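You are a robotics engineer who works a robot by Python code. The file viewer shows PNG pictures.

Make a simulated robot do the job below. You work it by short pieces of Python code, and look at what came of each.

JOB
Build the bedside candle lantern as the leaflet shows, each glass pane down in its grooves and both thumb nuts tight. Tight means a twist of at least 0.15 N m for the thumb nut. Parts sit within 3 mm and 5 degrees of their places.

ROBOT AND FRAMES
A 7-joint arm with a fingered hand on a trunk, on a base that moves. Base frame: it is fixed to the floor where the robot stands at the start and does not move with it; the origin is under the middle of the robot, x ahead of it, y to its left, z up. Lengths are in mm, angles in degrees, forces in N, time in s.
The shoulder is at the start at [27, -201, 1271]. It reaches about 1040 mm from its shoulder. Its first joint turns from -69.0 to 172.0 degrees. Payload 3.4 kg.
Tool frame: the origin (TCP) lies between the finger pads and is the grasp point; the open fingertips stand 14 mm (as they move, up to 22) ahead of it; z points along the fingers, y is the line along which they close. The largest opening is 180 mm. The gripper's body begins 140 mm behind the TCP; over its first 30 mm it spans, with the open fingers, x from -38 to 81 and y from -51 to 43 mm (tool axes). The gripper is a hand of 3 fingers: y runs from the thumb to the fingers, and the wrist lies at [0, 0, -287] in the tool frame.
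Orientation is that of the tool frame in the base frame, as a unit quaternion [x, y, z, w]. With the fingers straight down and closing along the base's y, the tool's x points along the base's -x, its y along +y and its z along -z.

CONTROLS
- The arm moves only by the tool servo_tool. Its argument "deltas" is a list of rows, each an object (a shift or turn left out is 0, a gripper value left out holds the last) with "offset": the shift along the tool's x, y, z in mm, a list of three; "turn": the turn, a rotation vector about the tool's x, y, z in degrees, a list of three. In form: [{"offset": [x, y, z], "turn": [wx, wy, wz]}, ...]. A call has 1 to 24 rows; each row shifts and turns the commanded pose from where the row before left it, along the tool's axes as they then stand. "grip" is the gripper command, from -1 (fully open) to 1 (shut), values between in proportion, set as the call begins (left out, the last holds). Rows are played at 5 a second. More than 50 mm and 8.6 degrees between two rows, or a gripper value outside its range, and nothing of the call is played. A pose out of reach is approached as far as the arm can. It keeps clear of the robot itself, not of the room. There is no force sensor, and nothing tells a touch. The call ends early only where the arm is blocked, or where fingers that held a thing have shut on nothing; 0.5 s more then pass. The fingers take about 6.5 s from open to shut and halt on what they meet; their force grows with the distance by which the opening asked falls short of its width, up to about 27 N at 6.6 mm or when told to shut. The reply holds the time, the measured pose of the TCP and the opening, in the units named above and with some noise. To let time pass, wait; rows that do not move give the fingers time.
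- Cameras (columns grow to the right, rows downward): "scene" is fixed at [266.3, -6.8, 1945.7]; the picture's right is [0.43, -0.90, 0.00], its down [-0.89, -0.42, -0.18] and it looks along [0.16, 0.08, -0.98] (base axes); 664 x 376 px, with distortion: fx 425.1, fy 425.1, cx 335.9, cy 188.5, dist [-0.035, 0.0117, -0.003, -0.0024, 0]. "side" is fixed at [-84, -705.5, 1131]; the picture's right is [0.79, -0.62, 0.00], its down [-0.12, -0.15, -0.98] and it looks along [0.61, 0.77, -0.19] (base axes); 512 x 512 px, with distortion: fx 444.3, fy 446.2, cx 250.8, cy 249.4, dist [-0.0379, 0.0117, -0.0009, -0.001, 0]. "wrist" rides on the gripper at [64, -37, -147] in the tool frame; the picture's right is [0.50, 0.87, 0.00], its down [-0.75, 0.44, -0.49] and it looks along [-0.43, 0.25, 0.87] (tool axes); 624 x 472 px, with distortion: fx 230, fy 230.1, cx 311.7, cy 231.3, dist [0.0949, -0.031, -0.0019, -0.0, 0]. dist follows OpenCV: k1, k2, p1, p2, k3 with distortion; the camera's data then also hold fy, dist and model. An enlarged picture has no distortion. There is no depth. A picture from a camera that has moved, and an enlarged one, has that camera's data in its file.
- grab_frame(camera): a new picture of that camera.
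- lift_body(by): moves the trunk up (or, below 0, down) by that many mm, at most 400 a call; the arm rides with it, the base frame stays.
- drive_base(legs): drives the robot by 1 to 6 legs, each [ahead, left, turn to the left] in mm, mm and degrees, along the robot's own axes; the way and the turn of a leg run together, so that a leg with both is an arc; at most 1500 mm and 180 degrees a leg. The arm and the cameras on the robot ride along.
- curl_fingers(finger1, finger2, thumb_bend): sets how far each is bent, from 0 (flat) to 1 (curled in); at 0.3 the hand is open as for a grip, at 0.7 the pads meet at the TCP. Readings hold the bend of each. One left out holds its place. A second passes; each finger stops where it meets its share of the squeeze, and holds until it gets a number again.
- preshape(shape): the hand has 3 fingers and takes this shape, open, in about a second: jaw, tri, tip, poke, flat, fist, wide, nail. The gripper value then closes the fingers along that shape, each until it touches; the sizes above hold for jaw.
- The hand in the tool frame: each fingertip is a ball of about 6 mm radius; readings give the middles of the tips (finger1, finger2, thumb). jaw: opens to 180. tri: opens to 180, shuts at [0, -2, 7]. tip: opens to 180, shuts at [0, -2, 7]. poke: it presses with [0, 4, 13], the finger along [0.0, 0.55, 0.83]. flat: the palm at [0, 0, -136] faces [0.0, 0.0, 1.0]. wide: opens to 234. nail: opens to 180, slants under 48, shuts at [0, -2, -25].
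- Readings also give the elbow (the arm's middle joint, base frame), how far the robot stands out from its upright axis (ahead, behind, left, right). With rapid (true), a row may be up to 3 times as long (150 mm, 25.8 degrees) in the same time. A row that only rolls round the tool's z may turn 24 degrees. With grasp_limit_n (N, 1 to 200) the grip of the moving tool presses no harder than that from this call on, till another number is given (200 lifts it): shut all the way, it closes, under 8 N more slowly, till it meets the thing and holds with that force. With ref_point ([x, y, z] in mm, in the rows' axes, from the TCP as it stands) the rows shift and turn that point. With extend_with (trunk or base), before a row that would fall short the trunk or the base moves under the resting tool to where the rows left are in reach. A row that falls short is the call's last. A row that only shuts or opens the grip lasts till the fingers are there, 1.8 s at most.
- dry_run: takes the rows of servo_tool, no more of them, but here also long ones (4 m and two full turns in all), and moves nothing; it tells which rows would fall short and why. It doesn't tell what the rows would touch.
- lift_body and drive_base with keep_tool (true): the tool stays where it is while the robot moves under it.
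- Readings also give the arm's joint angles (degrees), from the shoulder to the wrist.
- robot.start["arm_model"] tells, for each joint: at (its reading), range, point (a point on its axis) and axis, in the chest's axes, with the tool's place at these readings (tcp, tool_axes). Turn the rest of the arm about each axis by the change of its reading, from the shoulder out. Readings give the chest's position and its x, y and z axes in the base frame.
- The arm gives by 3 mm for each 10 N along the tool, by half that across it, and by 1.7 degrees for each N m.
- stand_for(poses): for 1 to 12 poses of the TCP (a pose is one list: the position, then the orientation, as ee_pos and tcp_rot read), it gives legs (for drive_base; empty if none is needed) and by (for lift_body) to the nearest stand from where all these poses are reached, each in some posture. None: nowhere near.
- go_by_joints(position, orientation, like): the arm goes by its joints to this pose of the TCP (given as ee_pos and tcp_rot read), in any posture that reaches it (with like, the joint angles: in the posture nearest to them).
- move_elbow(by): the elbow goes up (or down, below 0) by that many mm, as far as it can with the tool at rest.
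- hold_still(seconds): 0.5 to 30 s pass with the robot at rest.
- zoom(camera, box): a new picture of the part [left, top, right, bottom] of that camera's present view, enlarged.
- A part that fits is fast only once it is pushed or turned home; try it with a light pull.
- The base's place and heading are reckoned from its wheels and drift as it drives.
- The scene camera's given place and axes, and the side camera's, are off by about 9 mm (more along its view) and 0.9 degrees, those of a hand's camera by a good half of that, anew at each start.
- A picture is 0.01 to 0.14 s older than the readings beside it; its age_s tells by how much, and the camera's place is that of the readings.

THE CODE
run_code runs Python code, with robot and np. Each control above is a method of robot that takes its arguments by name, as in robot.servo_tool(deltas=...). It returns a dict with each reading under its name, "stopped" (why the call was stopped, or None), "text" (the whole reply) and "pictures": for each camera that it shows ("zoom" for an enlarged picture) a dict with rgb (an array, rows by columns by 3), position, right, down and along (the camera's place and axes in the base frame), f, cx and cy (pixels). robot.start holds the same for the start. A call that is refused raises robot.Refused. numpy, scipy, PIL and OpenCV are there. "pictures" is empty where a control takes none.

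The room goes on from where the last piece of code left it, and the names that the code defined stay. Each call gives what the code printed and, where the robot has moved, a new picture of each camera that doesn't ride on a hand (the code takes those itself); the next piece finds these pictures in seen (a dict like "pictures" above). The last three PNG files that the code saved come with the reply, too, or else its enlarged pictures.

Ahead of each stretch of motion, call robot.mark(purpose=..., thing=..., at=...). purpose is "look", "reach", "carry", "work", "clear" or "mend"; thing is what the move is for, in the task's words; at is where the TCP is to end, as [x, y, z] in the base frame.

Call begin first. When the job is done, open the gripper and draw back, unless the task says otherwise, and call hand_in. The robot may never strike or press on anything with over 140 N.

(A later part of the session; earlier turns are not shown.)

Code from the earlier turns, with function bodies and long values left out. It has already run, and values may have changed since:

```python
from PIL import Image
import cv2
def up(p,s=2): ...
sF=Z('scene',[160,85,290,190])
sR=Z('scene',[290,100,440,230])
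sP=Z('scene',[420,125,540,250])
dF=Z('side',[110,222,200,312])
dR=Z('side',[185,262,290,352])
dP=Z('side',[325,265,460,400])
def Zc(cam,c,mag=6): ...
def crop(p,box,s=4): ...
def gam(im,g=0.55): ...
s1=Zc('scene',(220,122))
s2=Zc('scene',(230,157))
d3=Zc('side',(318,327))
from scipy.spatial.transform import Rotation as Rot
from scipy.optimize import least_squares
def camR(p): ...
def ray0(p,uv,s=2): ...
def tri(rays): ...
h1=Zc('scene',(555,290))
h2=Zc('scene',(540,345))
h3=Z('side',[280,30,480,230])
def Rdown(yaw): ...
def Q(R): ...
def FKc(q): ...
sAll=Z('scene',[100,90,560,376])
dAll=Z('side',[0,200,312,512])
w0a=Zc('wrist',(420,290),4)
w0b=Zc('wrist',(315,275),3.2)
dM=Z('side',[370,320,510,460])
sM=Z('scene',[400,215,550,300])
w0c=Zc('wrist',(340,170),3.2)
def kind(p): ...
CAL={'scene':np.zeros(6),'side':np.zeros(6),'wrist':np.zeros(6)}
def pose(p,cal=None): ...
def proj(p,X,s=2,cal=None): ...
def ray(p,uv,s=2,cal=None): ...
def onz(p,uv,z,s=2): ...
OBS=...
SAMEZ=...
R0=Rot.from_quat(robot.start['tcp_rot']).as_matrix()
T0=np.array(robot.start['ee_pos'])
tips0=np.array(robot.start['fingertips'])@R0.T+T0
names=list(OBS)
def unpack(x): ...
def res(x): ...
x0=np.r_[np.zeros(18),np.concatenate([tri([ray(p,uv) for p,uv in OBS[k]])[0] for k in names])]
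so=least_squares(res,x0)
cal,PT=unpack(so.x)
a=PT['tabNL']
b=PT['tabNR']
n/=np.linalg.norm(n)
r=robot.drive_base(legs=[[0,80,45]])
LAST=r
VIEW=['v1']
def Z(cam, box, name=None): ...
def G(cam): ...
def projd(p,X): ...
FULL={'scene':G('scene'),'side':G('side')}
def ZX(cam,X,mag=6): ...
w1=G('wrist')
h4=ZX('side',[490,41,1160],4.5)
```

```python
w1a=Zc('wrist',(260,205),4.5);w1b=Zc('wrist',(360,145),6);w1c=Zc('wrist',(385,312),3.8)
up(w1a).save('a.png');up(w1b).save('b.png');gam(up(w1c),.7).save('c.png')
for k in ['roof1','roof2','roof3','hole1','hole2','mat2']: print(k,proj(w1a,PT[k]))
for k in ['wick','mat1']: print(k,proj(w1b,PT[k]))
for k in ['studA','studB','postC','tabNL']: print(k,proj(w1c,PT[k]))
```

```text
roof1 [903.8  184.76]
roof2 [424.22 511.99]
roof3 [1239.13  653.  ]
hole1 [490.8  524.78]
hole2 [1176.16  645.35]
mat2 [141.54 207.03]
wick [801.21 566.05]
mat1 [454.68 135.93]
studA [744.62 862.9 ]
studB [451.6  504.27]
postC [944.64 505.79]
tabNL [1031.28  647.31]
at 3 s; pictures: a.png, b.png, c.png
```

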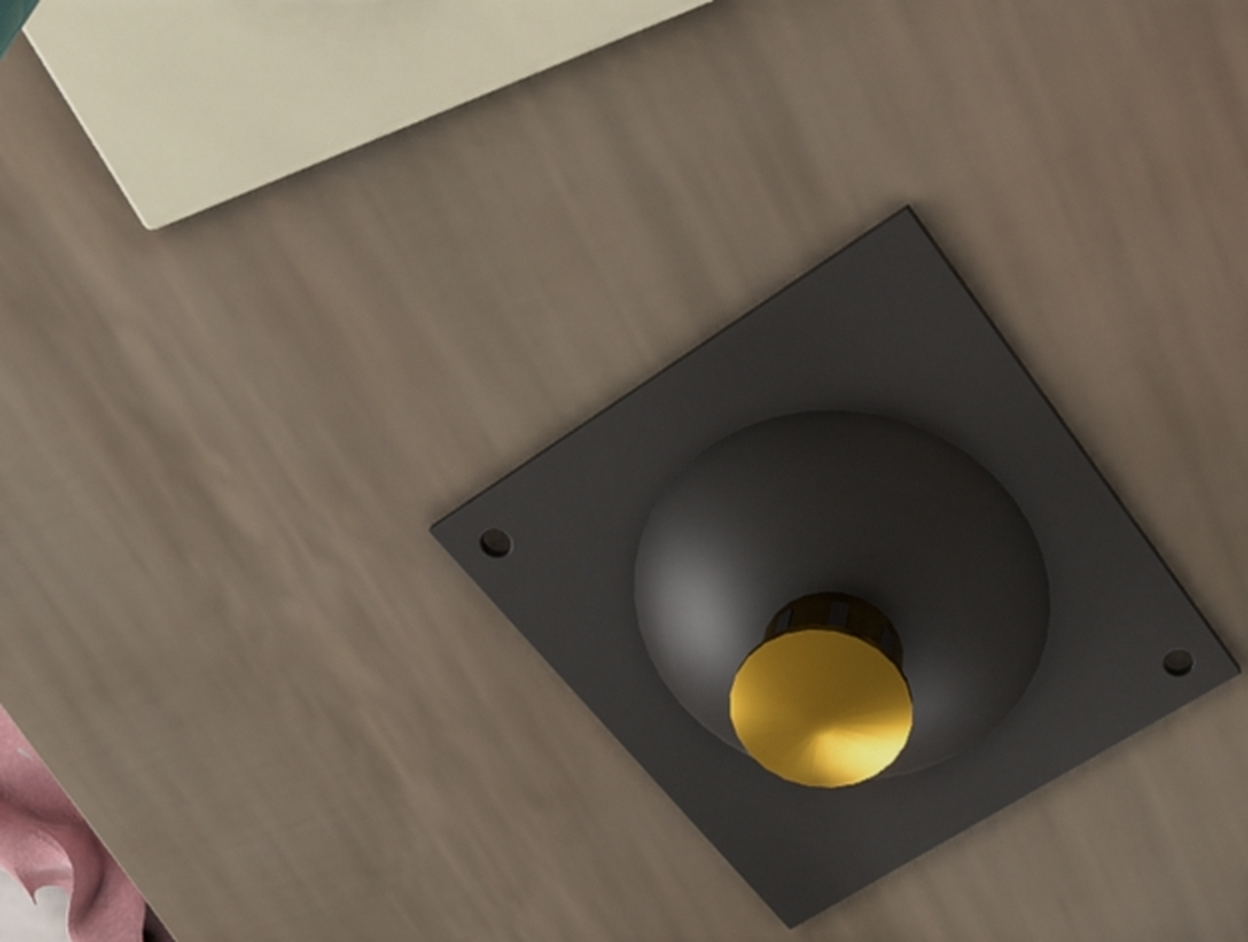

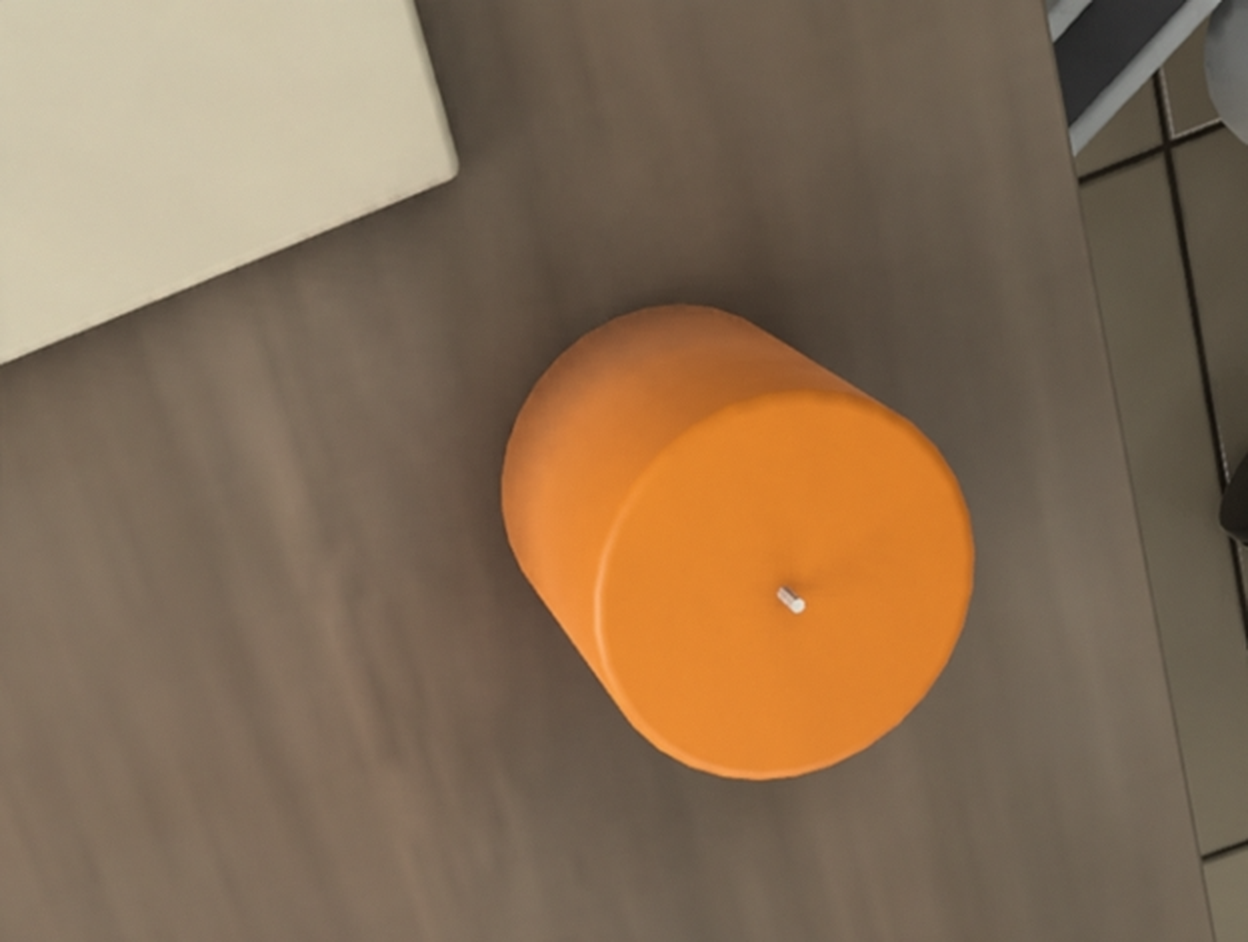

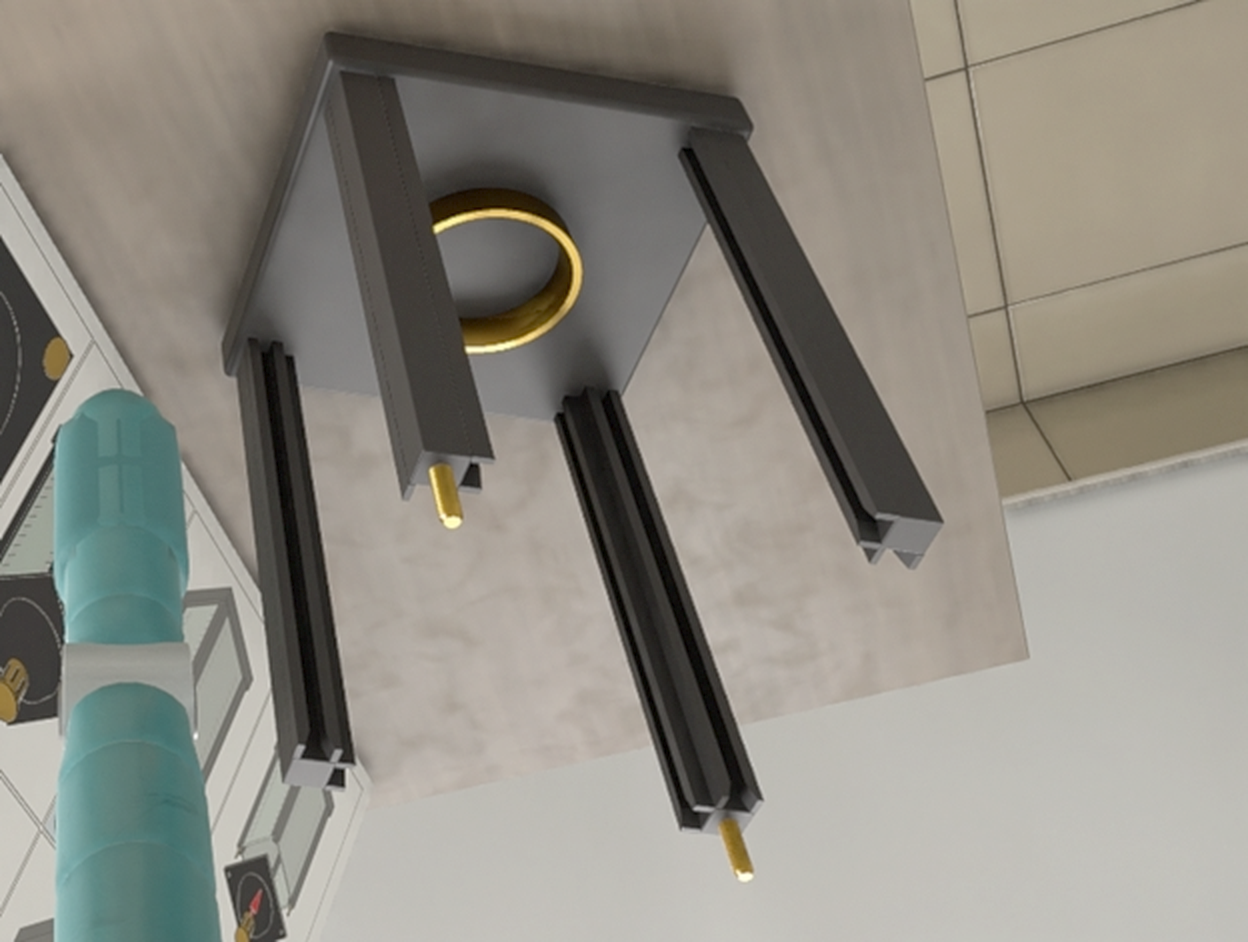

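```python
def pose(p,cal=None):
    cal=cal or CAL
    if '_R' not in p: p['_R']=camR(p)
    R=p['_R'];o=np.array(p['position'],float);c=cal[p['cam']]
    o=o+R.T@c[:3];R=cv2.Rodrigues(np.radians(c[3:6]))[0]@R
    if p['cam']=='wrist' and p['view'] in cal:
        v=cal[p['view']];o=o+v[:3];R=R@cv2.Rodrigues(np.radians(v[3:6]))[0].T
    return o,R
def add(p,d):
    for k,uv in d.items(): OBS.setdefault(k,[]).append((p,uv))
add(w1a,{'roof1':(907,207),'roof2':(430,529),'roof3':(1241,672),'hole1':(496,543),'hole2':(1178,662.5),'mat2':(150,231),'roof4':(791,929)})
add(sR,{'roof4':(330,44)})
add(w1b,{'wick':(798,606),'mat1':(459,176)})
add(w1c,{'studA':(744,877),'studB':(452,521),'postC':(943,523),'tabNL':(1029,658),'postD':(284,783)})
add(s1,{'postD':(713,18)})
SAMEZ=[['studA','studB'],['postC','postD'],['roof1','roof2','roof3','roof4','hole1','hole2'],['mat1','mat2','mat3','mat4'],['tabNR','tabFR','tabNL']]
def TR(r): return np.array(r['ee_pos'],float),Rot.from_quat(r['tcp_rot']).as_matrix()
def tipsW(r):
    T,R=TR(r);return np.array(r['fingertips'])@R.T+T
t1=tipsW(LAST)
TIPS=[(h4,(262,812),t1[0],6),(h4,(369,782),t1[1],6),(h4,(933,799),t1[2],6)]
EXTRA=[]
def BA(verbose=True):
    global PT
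    names=list(OBS);views=sorted({p['view'] for k in OBS for p,uv in OBS[k] if p['cam']=='wrist'})
    keys=['scene','side','wrist']+views;n=6*len(keys)
    pics={}
    for i,k in enumerate(names):
        for p,uv in OBS[k]: 
            e=pics.setdefault(id(p),[p,[],[]]);e[1].append(i);e[2].append(uv)
    def unpack(x): return dict(zip(keys,x[:n].reshape(-1,6))),x[n:].reshape(-1,3)
    def res(x):
        cal,PP=unpack(x);P=dict(zip(names,PP));r=[]
        for p,ii,uv in pics.values(): r+=list(((proj(p,PP[ii],2,cal)-np.array(uv))/1.2).ravel())
        for g in SAMEZ:
            z=np.array([P[k][2] for k in g]);r+=list((z-z.mean())/.15)
        r.append(P['legNR'][2]/3)
        for p,uv,X,sg in TIPS: r+=list((proj(p,X,2,cal)-uv)/sg)
        for k,sp,sr in [('scene',6,.6),('side',6,.6),('wrist',3.5,.35)]:
            r+=list(cal[k][:3]/[sp,sp,sp*1.6])+list(cal[k][3:]/sr)
        for v in views: r+=list(cal[v]/([8,8,.5,.1,.1,1] if v=='v0' else [.35,.35,.3,.08,.08,.08]))
        for f in EXTRA: r+=list(f(cal,P))
        return np.array(r)
    x0=np.concatenate([CAL.get(k,np.zeros(6)) for k in keys]+[PT[k] if k in PT else tri([ray(p,uv) for p,uv in OBS[k]])[0] for k in names])
    so=least_squares(res,x0);cal,PP=unpack(so.x);CAL.update(cal);PT.update(dict(zip(names,PP)))
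    sd=np.sqrt(np.diag(np.linalg.inv(so.jac.T@so.jac)))
    print('cost',so.cost,'dof',len(so.fun)-len(x0))
    for i,k in enumerate(keys): print(k,CAL[k],sd[6*i:6*i+6])
    if verbose:
        for i,k in enumerate(names): print(k,PT[k],sd[n+3*i:n+3*i+3],'maxres',round(max(np.abs(proj(p,PT[k])-uv).max() for p,uv in OBS[k]),1))
BA()
print([proj(p,X)-uv for p,uv,X,s in TIPS])
```

```text
cost 24.8509499373169 dof 92
scene [-0.06 -2.05  5.01 -0.25  1.28  0.25] [2.67 2.93 4.16 0.09 0.1  0.2 ]
side [-0.85 -4.48 -4.5   0.14  0.57  0.17] [3.38 1.25 4.67 0.05 0.2  0.06]
wrist [-5.43 -2.77 -0.28  0.45  0.05 -0.28] [1.55 2.35 1.71 0.09 0.13 0.19]
v0 [ 1.53  0.06 -0.09  0.08 -0.05 -0.03] [2.26 2.75 0.44 0.07 0.08 0.09]
v1 [ 0.05 -0.04  0.02 -0.03 -0.01 -0.01] [0.35 0.35 0.29 0.07 0.07 0.08]
studA [407.08 512.51 946.07] [2.53 3.75 1.16] maxres 0.3
studB [469.71 341.22 946.11] [2.2  3.18 1.16] maxres 0.8
postC [344.43 392.77 929.87] [2.27 3.35 1.21] maxres 1.2
ring [437.99 426.35 782.44] [2.39 3.44 1.77] maxres 0.0
wick [394.25  75.14 848.65] [1.9  2.5  1.47] maxres 1.2
roof1 [550.09  98.67 753.76] [2.08 2.59 1.84] maxres 1.0
roof2 [694.01 151.43 753.91] [2.45 2.82 1.84] maxres 2.1
roof3 [497.29 242.71 753.82] [2.12 2.89 1.84] maxres 0.7
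hole1 [678.8  159.14 753.83] [2.41 2.82 1.84] maxres 0.6
hole2 [513.24 236.05 753.83] [2.14 2.88 1.84] maxres 0.9
mat1 [421.05  20.6  757.44] [1.94 2.46 1.82] maxres 1.7
mat2 [727.26  60.52 757.45] [2.53 2.71 1.82] maxres 1.1
mat3 [ 468.43 -345.32  757.43] [2.43 2.7  1.82] maxres 1.6
mat4 [ 774.85 -305.4   757.42] [3.11 2.87 1.82] maxres 0.6
tabNR [ 381.42 -395.93  750.49] [2.51 2.85 1.83] maxres 1.2
tabFR [ 895.27 -328.17  750.37] [3.58 3.12 1.84] maxres 1.6
tabNL [233.01 730.96 750.41] [3.27 4.79 1.84] maxres 1.0
legNR [ 379.81 -365.9     0.01] [2.92 3.05 2.9 ] maxres 0.1
roof4 [641.3  295.54 753.84] [2.45 3.12 1.84] maxres 0.8
postD [532.18 461.32 929.91] [2.51 3.59 1.23] maxres 1.6
[array([ 4.92, -2.14]), array([-1.69, -0.07]), array([0.49, 2.47])]
at 3 s; pictures: none, as the robot has not moved
```

```python
def onvert(p,uv,xy,s=2):
    o,d=ray(p,uv,s);t=((np.array(xy[:2])-o[:2])@d[:2])/(d[:2]@d[:2]);return o+d*t
print('finger2 in wrist',proj(w1c,t1[1]))
cw=PT['wick'];print('candle top',onvert(dR,(204,465),cw),'dia',np.linalg.norm(onvert(dR,(84,560),cw)-onvert(dR,(329,555),cw)))
rg=PT['ring']
for a,b in [((568,247),(847,247)),((581,247),(835,247)),((707,112),(707,382)),((707,125),(707,369)),((604,259),(829,259))]: 
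    A,B=onz(s2,a,rg[2]),onz(s2,b,rg[2]);print(np.linalg.norm(A-B),(A+B)/2)
print('plate top',onvert(dF,(200,899),PT['postC']),'ring bottom',onvert(dF,(370,805),rg),onvert(dF,(368,762),rg))
def frame():
    c=(PT['studA']+PT['studB']+PT['postC']+PT['postD'])/4;d=PT['studA']-PT['studB'];e=PT['postD']-PT['postC']
    a1=np.degrees(np.arctan2(d[1],d[0]))-45;a2=np.degrees(np.arctan2(e[1],e[0]))+45
    print('frame',c,a1,a2,np.linalg.norm(d)/2**.5,np.linalg.norm(e)/2**.5)
    return np.r_[c[:2],0],(a1+a2)/2
FC,FA=frame()
def Rz(a): return Rot.from_euler('z',a,degrees=True).as_matrix()
def ortho(p,c,ang,z,half,res=.05,grid=1,g=.6):
    # top view in axes turned by ang: right = +u, up = +v
    hu,hv=(half,half) if np.isscalar(half) else half
    nu,nv=int(2*hu/res),int(2*hv/res);U,V=np.meshgrid((np.arange(nu)+.5)*res-hu,hv-(np.arange(nv)+.5)*res)
    X=np.stack([U,V,0*U],-1)@Rz(ang).T+np.r_[c[:2],z];uv=proj(p,X,1).astype(np.float32)
    im=cv2.remap(p['rgb'],uv[...,0],uv[...,1],cv2.INTER_CUBIC);im=((im/255.)**g*255).astype(np.uint8)
    if grid:
        for i in np.arange(-int(hu/grid),int(hu/grid)+1):
            for j in np.arange(-int(hv/grid),int(hv/grid)+1):
                x=int((i*grid+hu)/res);y=int((hv-j*grid)/res);big=(i%5==0 and j%5==0)
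                cv2.circle(im,(x,y),3 if (i==0 and j==0) else 2 if big else 0,(255,0,0) if big else (0,255,255),-1)
    return im
ims=[]
for p,(a,b) in [(s1,(1,1)),(s1,(1,-1)),(s2,(-1,1)),(s2,(-1,-1))]:
    ims.append(ortho(p,FC+Rz(FA)@[60*a,60*b,0],FA,PT['postC'][2],14))
Image.fromarray(np.vstack([np.hstack([ims[2],ims[0]]),np.hstack([ims[3],ims[1]])])).save('a.png')
dT=ZX('side',[438,427,930],6);gam(crop(dT,(40,180,440,330),3),.45).save('b.png')
gam(crop(dT,(80,205,170,295),10),.45).save('c.png')
```

```text
finger2 in wrist [112.94 451.18]
candle top [394.06  75.26 840.39] dia 53.989582402839034
66.5984233757688 [438.3  426.38 782.44]
60.63055555306274 [438.36 426.27 782.44]
66.5239167209093 [438.41 426.55 782.44]
60.117625374705035 [438.38 426.53 782.44]
53.67981063732678 [436.62 423.03 782.44]
plate top [344.37 392.79 770.73] ring bottom [407.87 439.34 770.99] [407.88 439.33 782.16]
frame [438.35 426.96 937.99] 65.08334943495116 65.0590999285354 128.96297819376312 141.3313878368478
at 3 s; pictures: a.png, b.png, c.png
```

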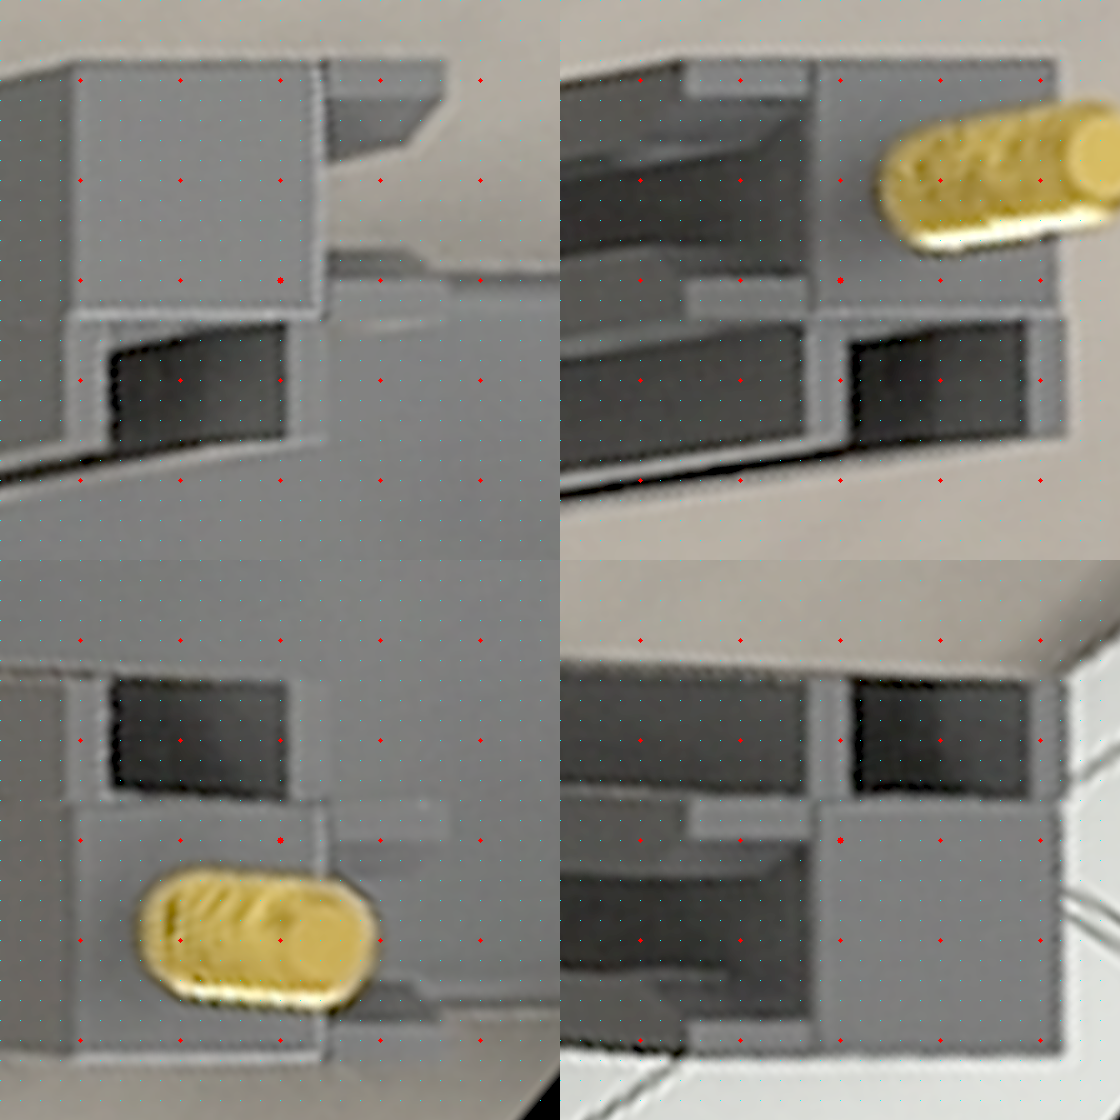

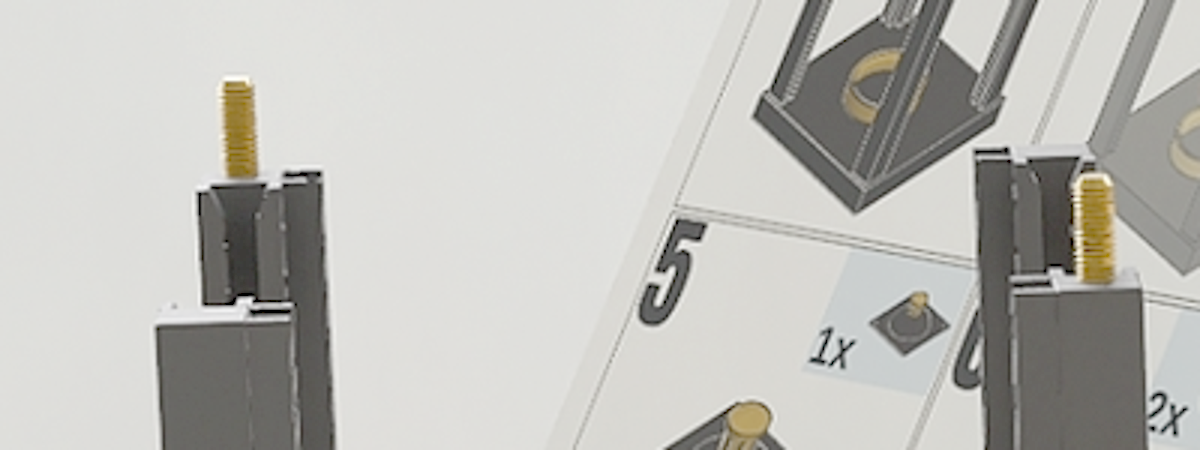

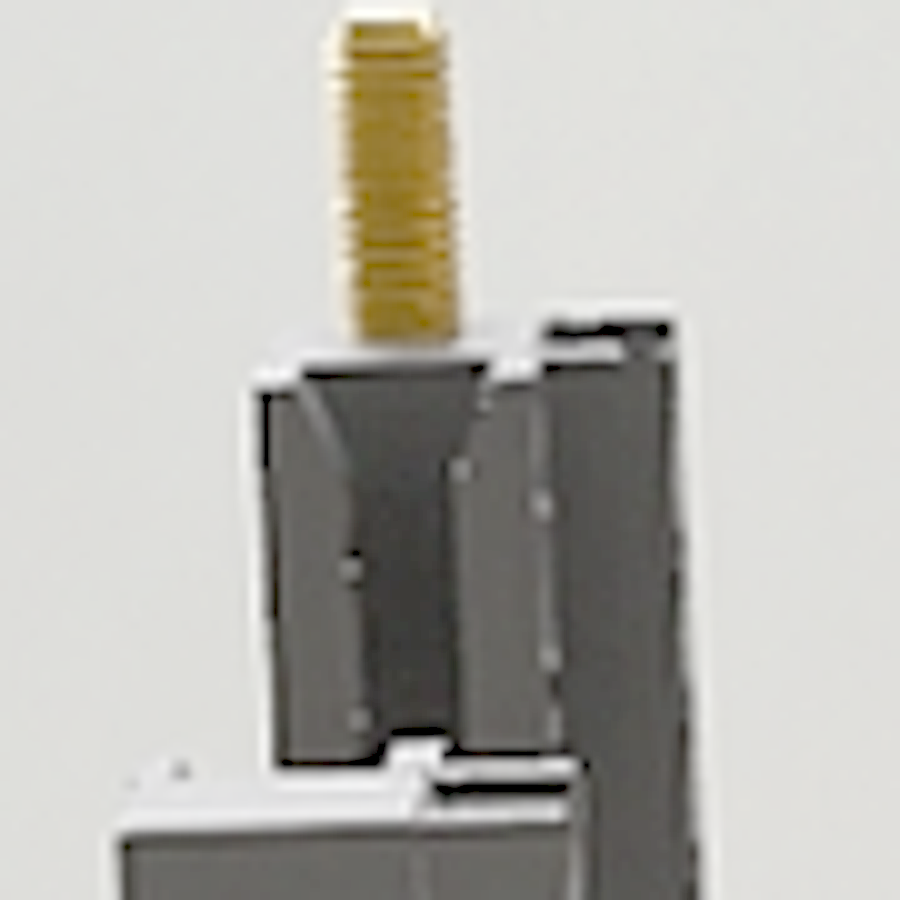

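```python
CMD=list(TR(LAST))
def yawof(R): return np.degrees(np.arctan2(R[1,1],R[0,1]))%360
def tiltof(R): return np.degrees(R[:2,2])
def rows_for(poses,start=None):
    T,R=start or CMD;rows=[]
    for T2,R2 in poses:
        rows.append({'offset':(R.T@(T2-T)).tolist(),'turn':Rot.from_matrix(R.T@R2).as_rotvec(degrees=True).tolist()});T,R=T2,R2
    return rows
def path(pts,R1,n,blend=40,rot=(0,1),start=None,ease=(1,1)):
    T0,R0=start or CMD;P=[T0]+[np.array(p,float) for p in pts];D=[P[0]]
    for i in range(1,len(P)-1):
        a,b=P[i-1]-P[i],P[i+1]-P[i];la,lb=np.linalg.norm(a),np.linalg.norm(b)
        bl=blend[i-1] if not np.isscalar(blend) else blend
        A=P[i]+a/la*min(bl,la*.5);B=P[i]+b/lb*min(bl,lb*.5)
        D+=[(1-t)**2*A+2*t*(1-t)*P[i]+t*t*B for t in np.linspace(0,1,15)]
    D=np.array(D+[P[-1]]);L=np.r_[0,np.cumsum(np.linalg.norm(np.diff(D,axis=0),axis=1)+1e-9)]
    t=(np.arange(n)+.5)/n;v=np.ones(n)
    if ease[0]: v*=np.sin(np.pi/2*np.minimum(1,t/(.3*ease[0])))**1.3
    if ease[1]: v*=np.sin(np.pi/2*np.minimum(1,(1-t)/(.3*ease[1])))**1.3
    s=np.cumsum(v)/v.sum();rv=Rot.from_matrix(R0.T@R1).as_rotvec();out=[]
    for si in s:
        f=np.clip((si-rot[0])/(rot[1]-rot[0]),0,1)
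        if rot!=(0,1): f=f*f*(3-2*f)
        out.append((np.array([np.interp(si*L[-1],L,D[:,k]) for k in range(3)]),R0@Rot.from_rotvec(rv*f).as_matrix()))
    return out
NV=[1];READ={'v1':LAST}
def gripv(w): return 1-w/90
def report(r):
    T,R=TR(r)
    print('t',r['time'],'stop',r['stopped'],'pos',T,'err',T-CMD[0],'yaw %.2f/%.2f'%(yawof(R),yawof(CMD[1])),'tilt',tiltof(R),'w',r['grip_width'],'\n  tips',r['fingertips'],'q',r['joint angles'],'elb',r['elbow'],'trunk',r['trunk travel left (down, up)'],r['robot x, y, heading'])
def play(poses,**kw):
    global LAST
    r=robot.servo_tool(deltas=rows_for(poses),**kw);LAST=r;CMD[:]=list(poses[-1]);NV[0]+=1;VIEW[0]='v%d'%NV[0];READ[VIEW[0]]=r;report(r);return r
ps=path([[394.3,75.2,930],[394.3,75.2,875]],Rdown(185),18,blend=60)
print(robot.dry_run(deltas=rows_for(ps))['text'])
robot.mark(purpose='reach',thing='candle',at=[394,75,822])
r=play(ps,grip=gripv(78));print(r['text'],r['pictures'].keys())
w2=G('wrist');up(w2).save('a.png')
h5=ZX('side',[394,75,870],6);up(h5).save('b.png')
```

```text
every row is in reach
fingertips at the last pose, as now bent (base frame): [[353.0, -10.0, 869.0], [339.0, 155.0, 869.0], [489.0, 85.0, 870.0]]
t 7.2 stop None pos [393.6  76.  875. ] err [-0.7  0.8  0. ] yaw 184.78/185.00 tilt [-0.08  0.08] w 77.8 
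  tips [[39.3, 22.5, 7.0], [-39.7, 22.8, 6.6], [-0.3, -44.2, 7.9]] q [6.9, 77.9, -18.7, 131.9, -107.8, 88.6, 86.6] elb [436.1, -277.3, 1182.7] trunk [-378.0, 165.0] [-27.1, 71.2, 46.8]
time: 7.2
ee_pos: [393.6, 76.0, 875.0]
tcp_rot: [0.736, -0.677, -0.001, 0.0]
grip_width: 77.8
shape: jaw
bend: [0.53, 0.53, 0.53]
fingertips: [[39.3, 22.5, 7.0], [-39.7, 22.8, 6.6], [-0.3, -44.2, 7.9]]
joint angles: [6.9, 77.9, -18.7, 131.9, -107.8, 88.6, 86.6]
elbow: [436.1, -277.3, 1182.7]
joints allow a turn about the tool's z of: [100.0, -260.0]
trunk travel left (down, up): [-378.0, 165.0]
robot x, y, heading: [-27.1, 71.2, 46.8]
stands out: [390.0, 291.0, 270.0, 663.0]
chest position: [-20.1, 71.4, 1270.7]
chest axes: [[0.6852, 0.7279, -0.0242], [-0.728, 0.6855, 0.0055], [0.0206, 0.0138, 0.9997]] dict_keys([])
at 7 s; pictures: scene, side, a.png, b.png
```

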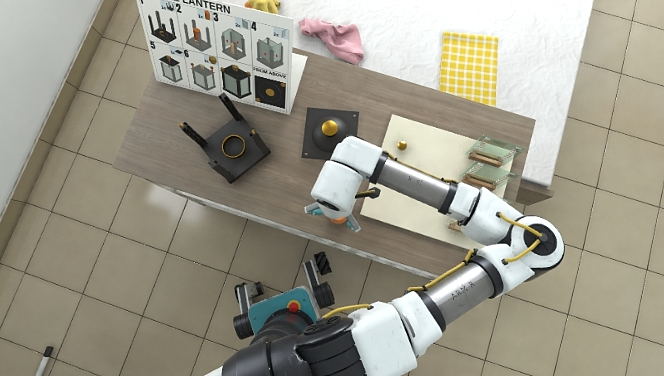

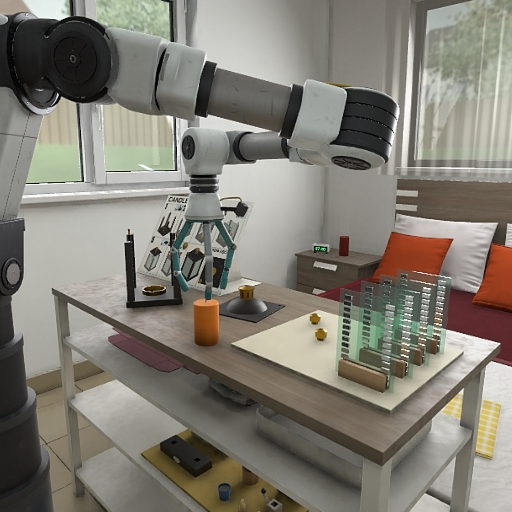

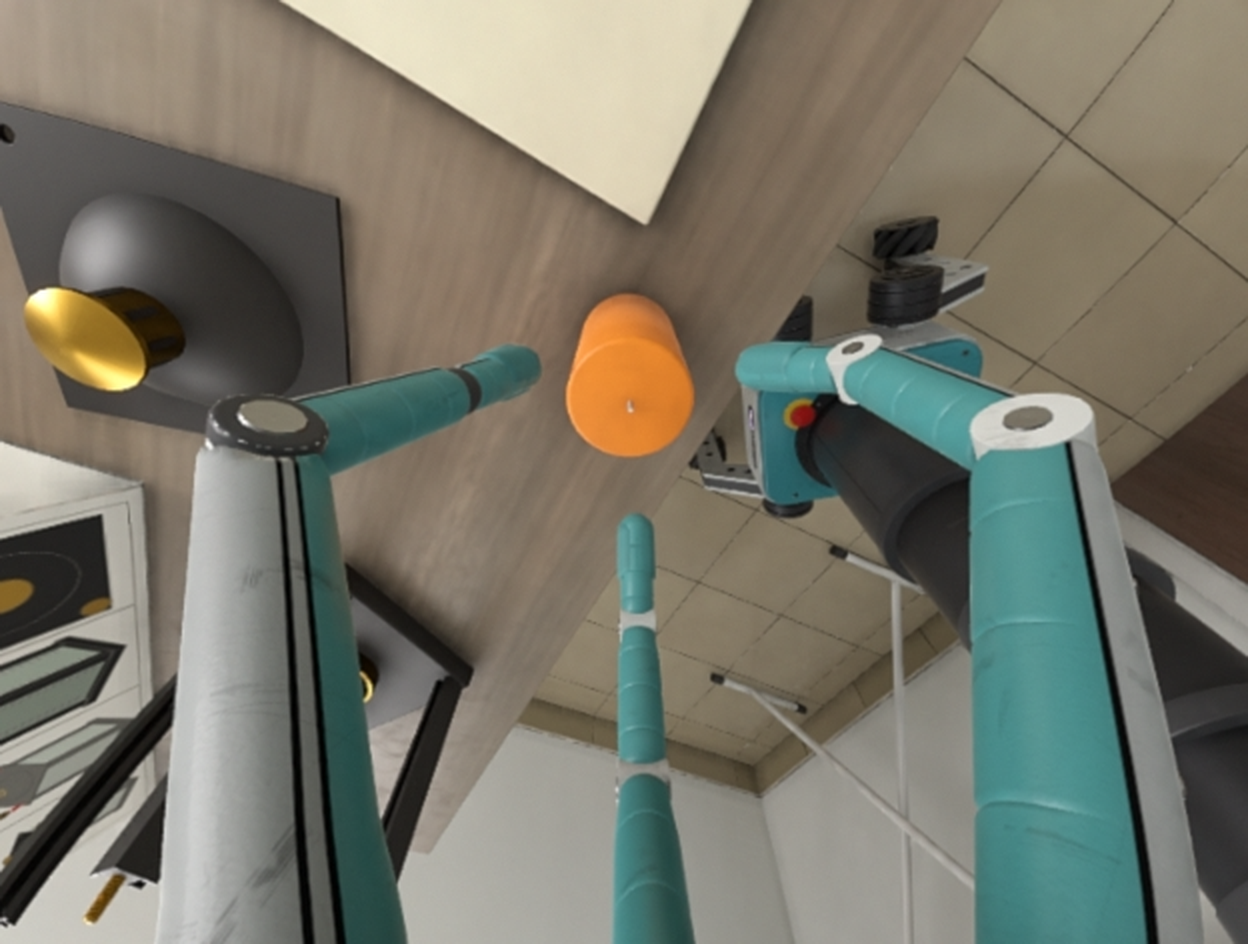

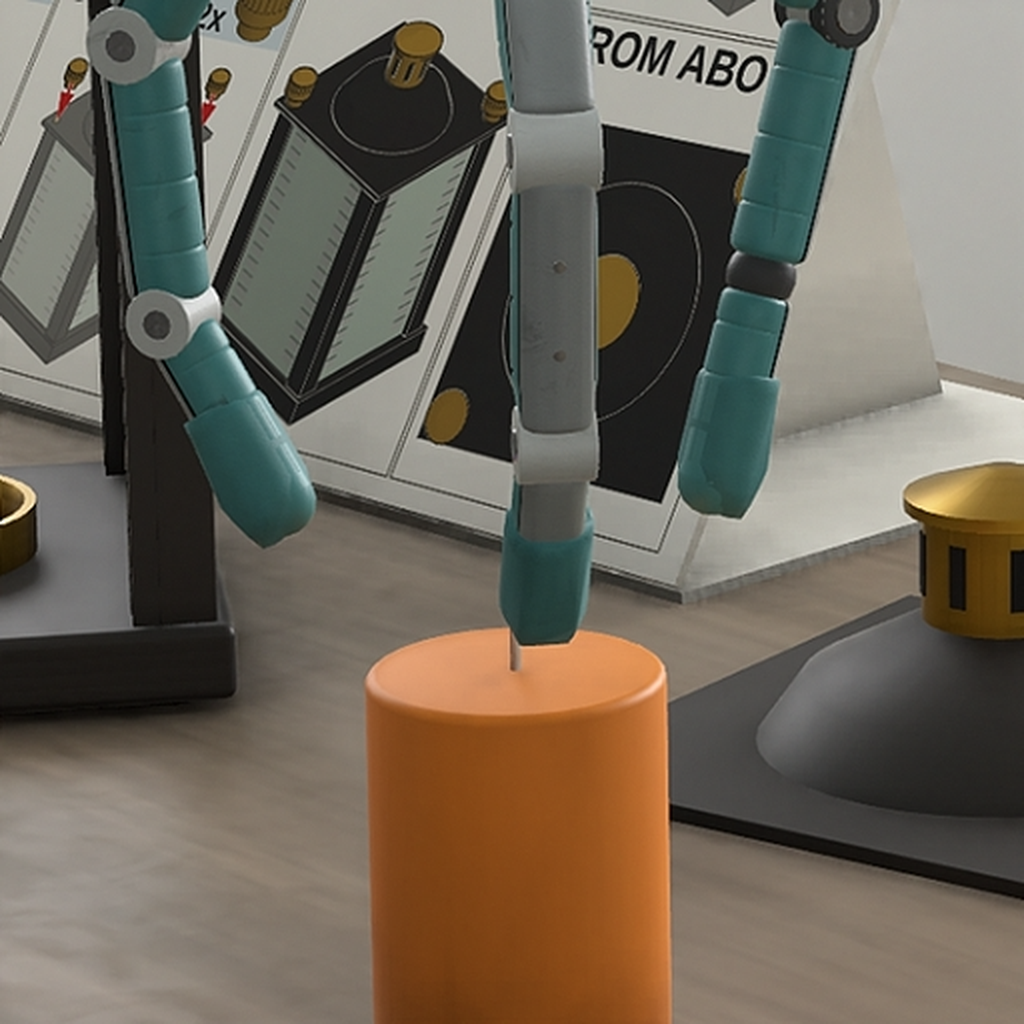

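```python
w2a=Zc('wrist',(318,170),3.3);w2b=Zc('wrist',(90,135),2.9);w2c=Zc('wrist',(60,430),5)
up(w2a).save('a.png');up(w2b).save('b.png');gam(up(w2c),.7).save('c.png')
for k in ['wick','mat1']: print(k,proj(w2a,PT[k]))
for k in ['roof1','roof4','hole1']: print(k,proj(w2b,PT[k]))
for k in ['studB','postD']: print(k,proj(w2c,PT[k]))
t2=tipsW(LAST);print(proj(h5,t2))
```

```text
wick [626.72 695.88]
mat1 [675.24  94.75]
roof1 [980.42 258.98]
roof4 [232.85 864.86]
hole1 [57.36 92.32]
studB [541.69 740.02]
postD [-90.95 774.31]
[[540.37 594.73]
 [275.53 496.51]
 [701.57 480.26]]
at 7 s; pictures: a.png, b.png, c.png
```

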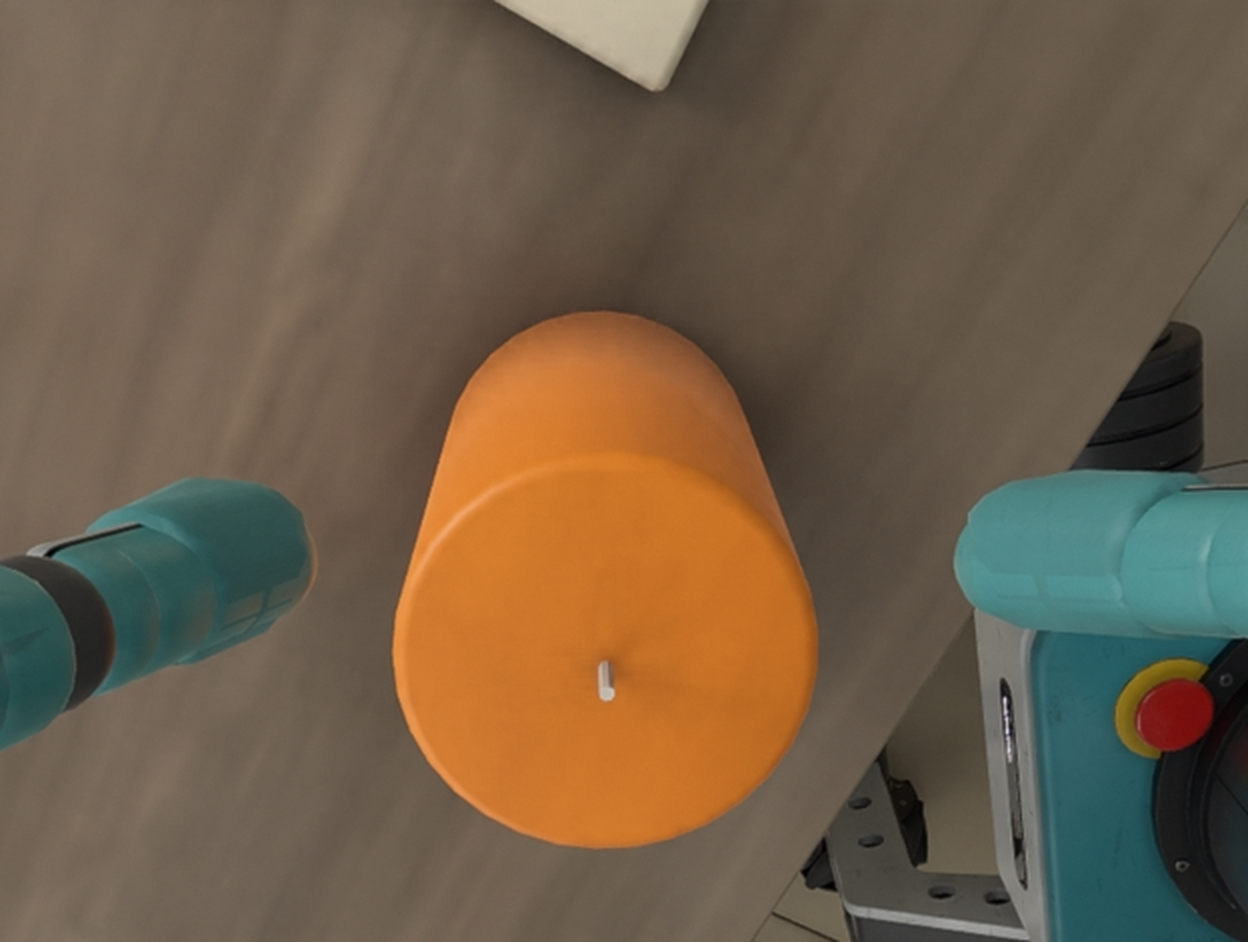

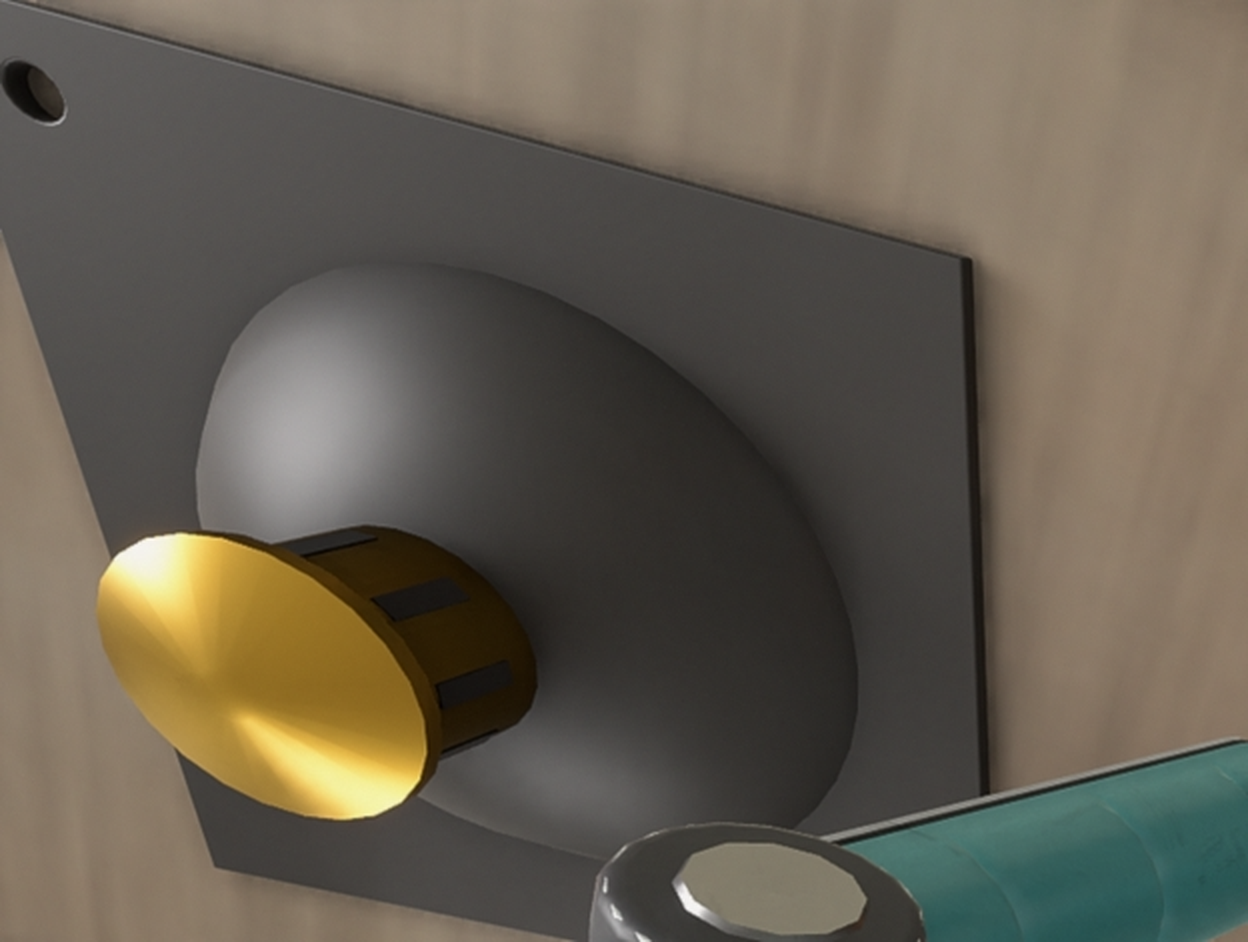

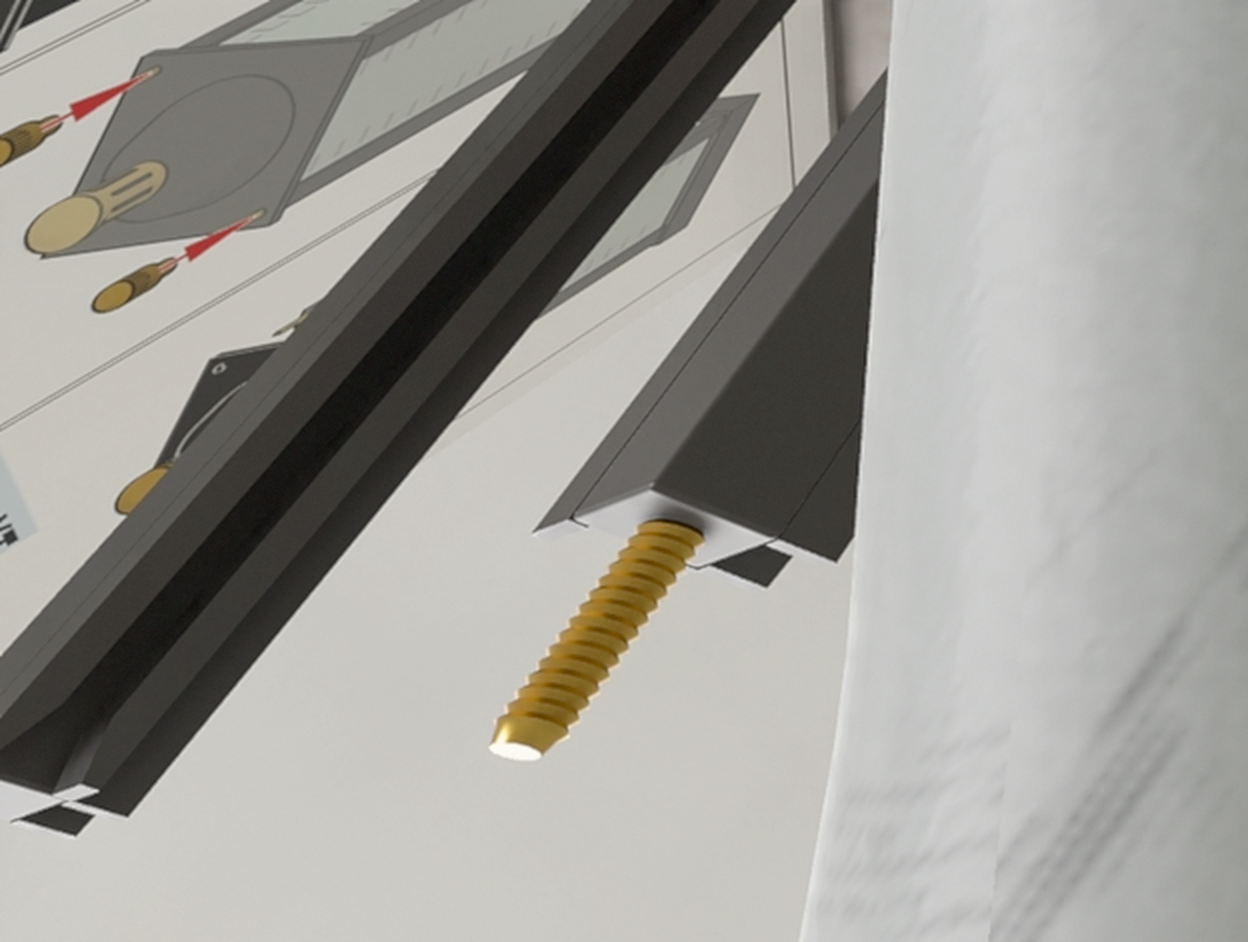

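```python
add(w2a,{'wick':(607,694),'mat1':(657,92)});add(w2b,{'roof1':(961,258),'roof4':(215,867),'hole1':(34,92)});add(w2c,{'studB':(516,751)})
BA()
print(proj(h5,t2),proj(w2a,t2),[proj(p,X)-uv for p,uv,X,s in TIPS])
def over(p,polys=(),pts=(),balls=(),s=2,g=.8,box=None):
    im=np.array(gam(up(p,s),g))
    for P in polys:
        uv=proj(p,np.array(P),s);cv2.polylines(im,[np.round(uv*16).astype(np.int32)],True,(255,0,0),1,cv2.LINE_AA,4)
    for X in pts: cv2.circle(im,tuple(np.round(proj(p,X,s)*16).astype(int).tolist()),32,(255,0,255),-1,cv2.LINE_AA,4)
    for X,rr in balls:
        o,R=pose(p);d=X-o;d/=np.linalg.norm(d);a=np.cross(d,[0,0,1.]);a/=np.linalg.norm(a);b=np.cross(d,a)
        uv=proj(p,np.array([X+rr*(np.cos(t)*a+np.sin(t)*b) for t in np.linspace(0,2*np.pi,40)]),s);cv2.polylines(im,[np.round(uv*16).astype(np.int32)],True,(255,0,0),1,cv2.LINE_AA,4)
    im=Image.fromarray(im)
    return im.crop(box) if box else im
over(w2a,balls=[(X,6) for X in t2]).save('a.png');over(h5,balls=[(X,6) for X in t2]).save('b.png')
```

```text
cost 27.46600769582411 dof 104
scene [-0.91 -2.74  5.33 -0.3   1.31  0.21] [1.88 1.68 2.36 0.08 0.09 0.2 ]
side [-1.96 -4.6  -2.27  0.13  0.54  0.15] [3.1  1.11 2.06 0.05 0.19 0.06]
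wrist [-5.18 -1.79  0.92  0.52  0.09 -0.38] [0.8  0.79 0.84 0.07 0.12 0.18]
v0 [ 0.84  1.11 -0.1   0.06 -0.02  0.03] [1.78 1.54 0.44 0.07 0.08 0.07]
v1 [ 0.17  0.01  0.03 -0.02 -0.09  0.02] [0.33 0.34 0.28 0.06 0.06 0.06]
v2 [-0.05 -0.12 -0.01 -0.04  0.06 -0.04] [0.35 0.33 0.29 0.07 0.06 0.06]
studA [408.28 514.58 946.17] [1.91 1.7  0.91] maxres 0.4
studB [470.67 343.12 946.21] [1.38 1.3  0.9 ] maxres 1.0
postC [345.54 394.8  929.92] [1.53 1.46 0.94] maxres 1.1
ring [439.17 428.49 782.51] [1.67 1.58 1.16] maxres 0.0
wick [395.17  77.2  848.6 ] [0.76 0.84 1.02] maxres 1.1
roof1 [551.05 100.74 753.77] [0.89 0.97 1.15] maxres 1.1
roof2 [694.99 153.38 753.92] [1.16 1.32 1.16] maxres 2.0
roof3 [498.39 244.81 753.83] [1.16 1.18 1.16] maxres 0.7
hole1 [679.72 161.02 753.84] [1.15 1.28 1.15] maxres 0.8
hole2 [514.33 238.15 753.84] [1.15 1.17 1.16] maxres 0.8
mat1 [421.98  22.83 757.35] [0.74 0.81 1.15] maxres 1.6
mat2 [728.15  62.44 757.38] [1.12 1.33 1.15] maxres 1.0
mat3 [ 468.98 -343.2   757.34] [1.44 1.05 1.15] maxres 1.6
mat4 [ 775.32 -303.52  757.33] [1.76 1.54 1.16] maxres 0.7
tabNR [ 381.99 -393.73  750.35] [1.58 1.15 1.19] maxres 1.1
tabFR [ 895.79 -326.33  750.24] [2.08 1.89 1.19] maxres 1.6
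tabNL [234.54 733.96 750.28] [2.69 2.76 1.19] maxres 0.9
legNR [ 380.73 -363.05   -0.22] [1.97 1.44 2.81] maxres 0.2
roof4 [642.61 297.58 753.87] [1.39 1.43 1.16] maxres 0.7
postD [533.38 463.34 929.98] [1.8  1.61 0.95] maxres 1.6
[[542.55 598.37]
 [276.71 499.89]
 [703.72 483.41]] [[1009.67  562.89]
 [ 624.   1095.03]
 [ 259.57  573.45]] [array([ 6.8 , -2.04]), array([-0.3,  0.1]), array([3.62, 2.45])]
at 7 s; pictures: a.png, b.png
```

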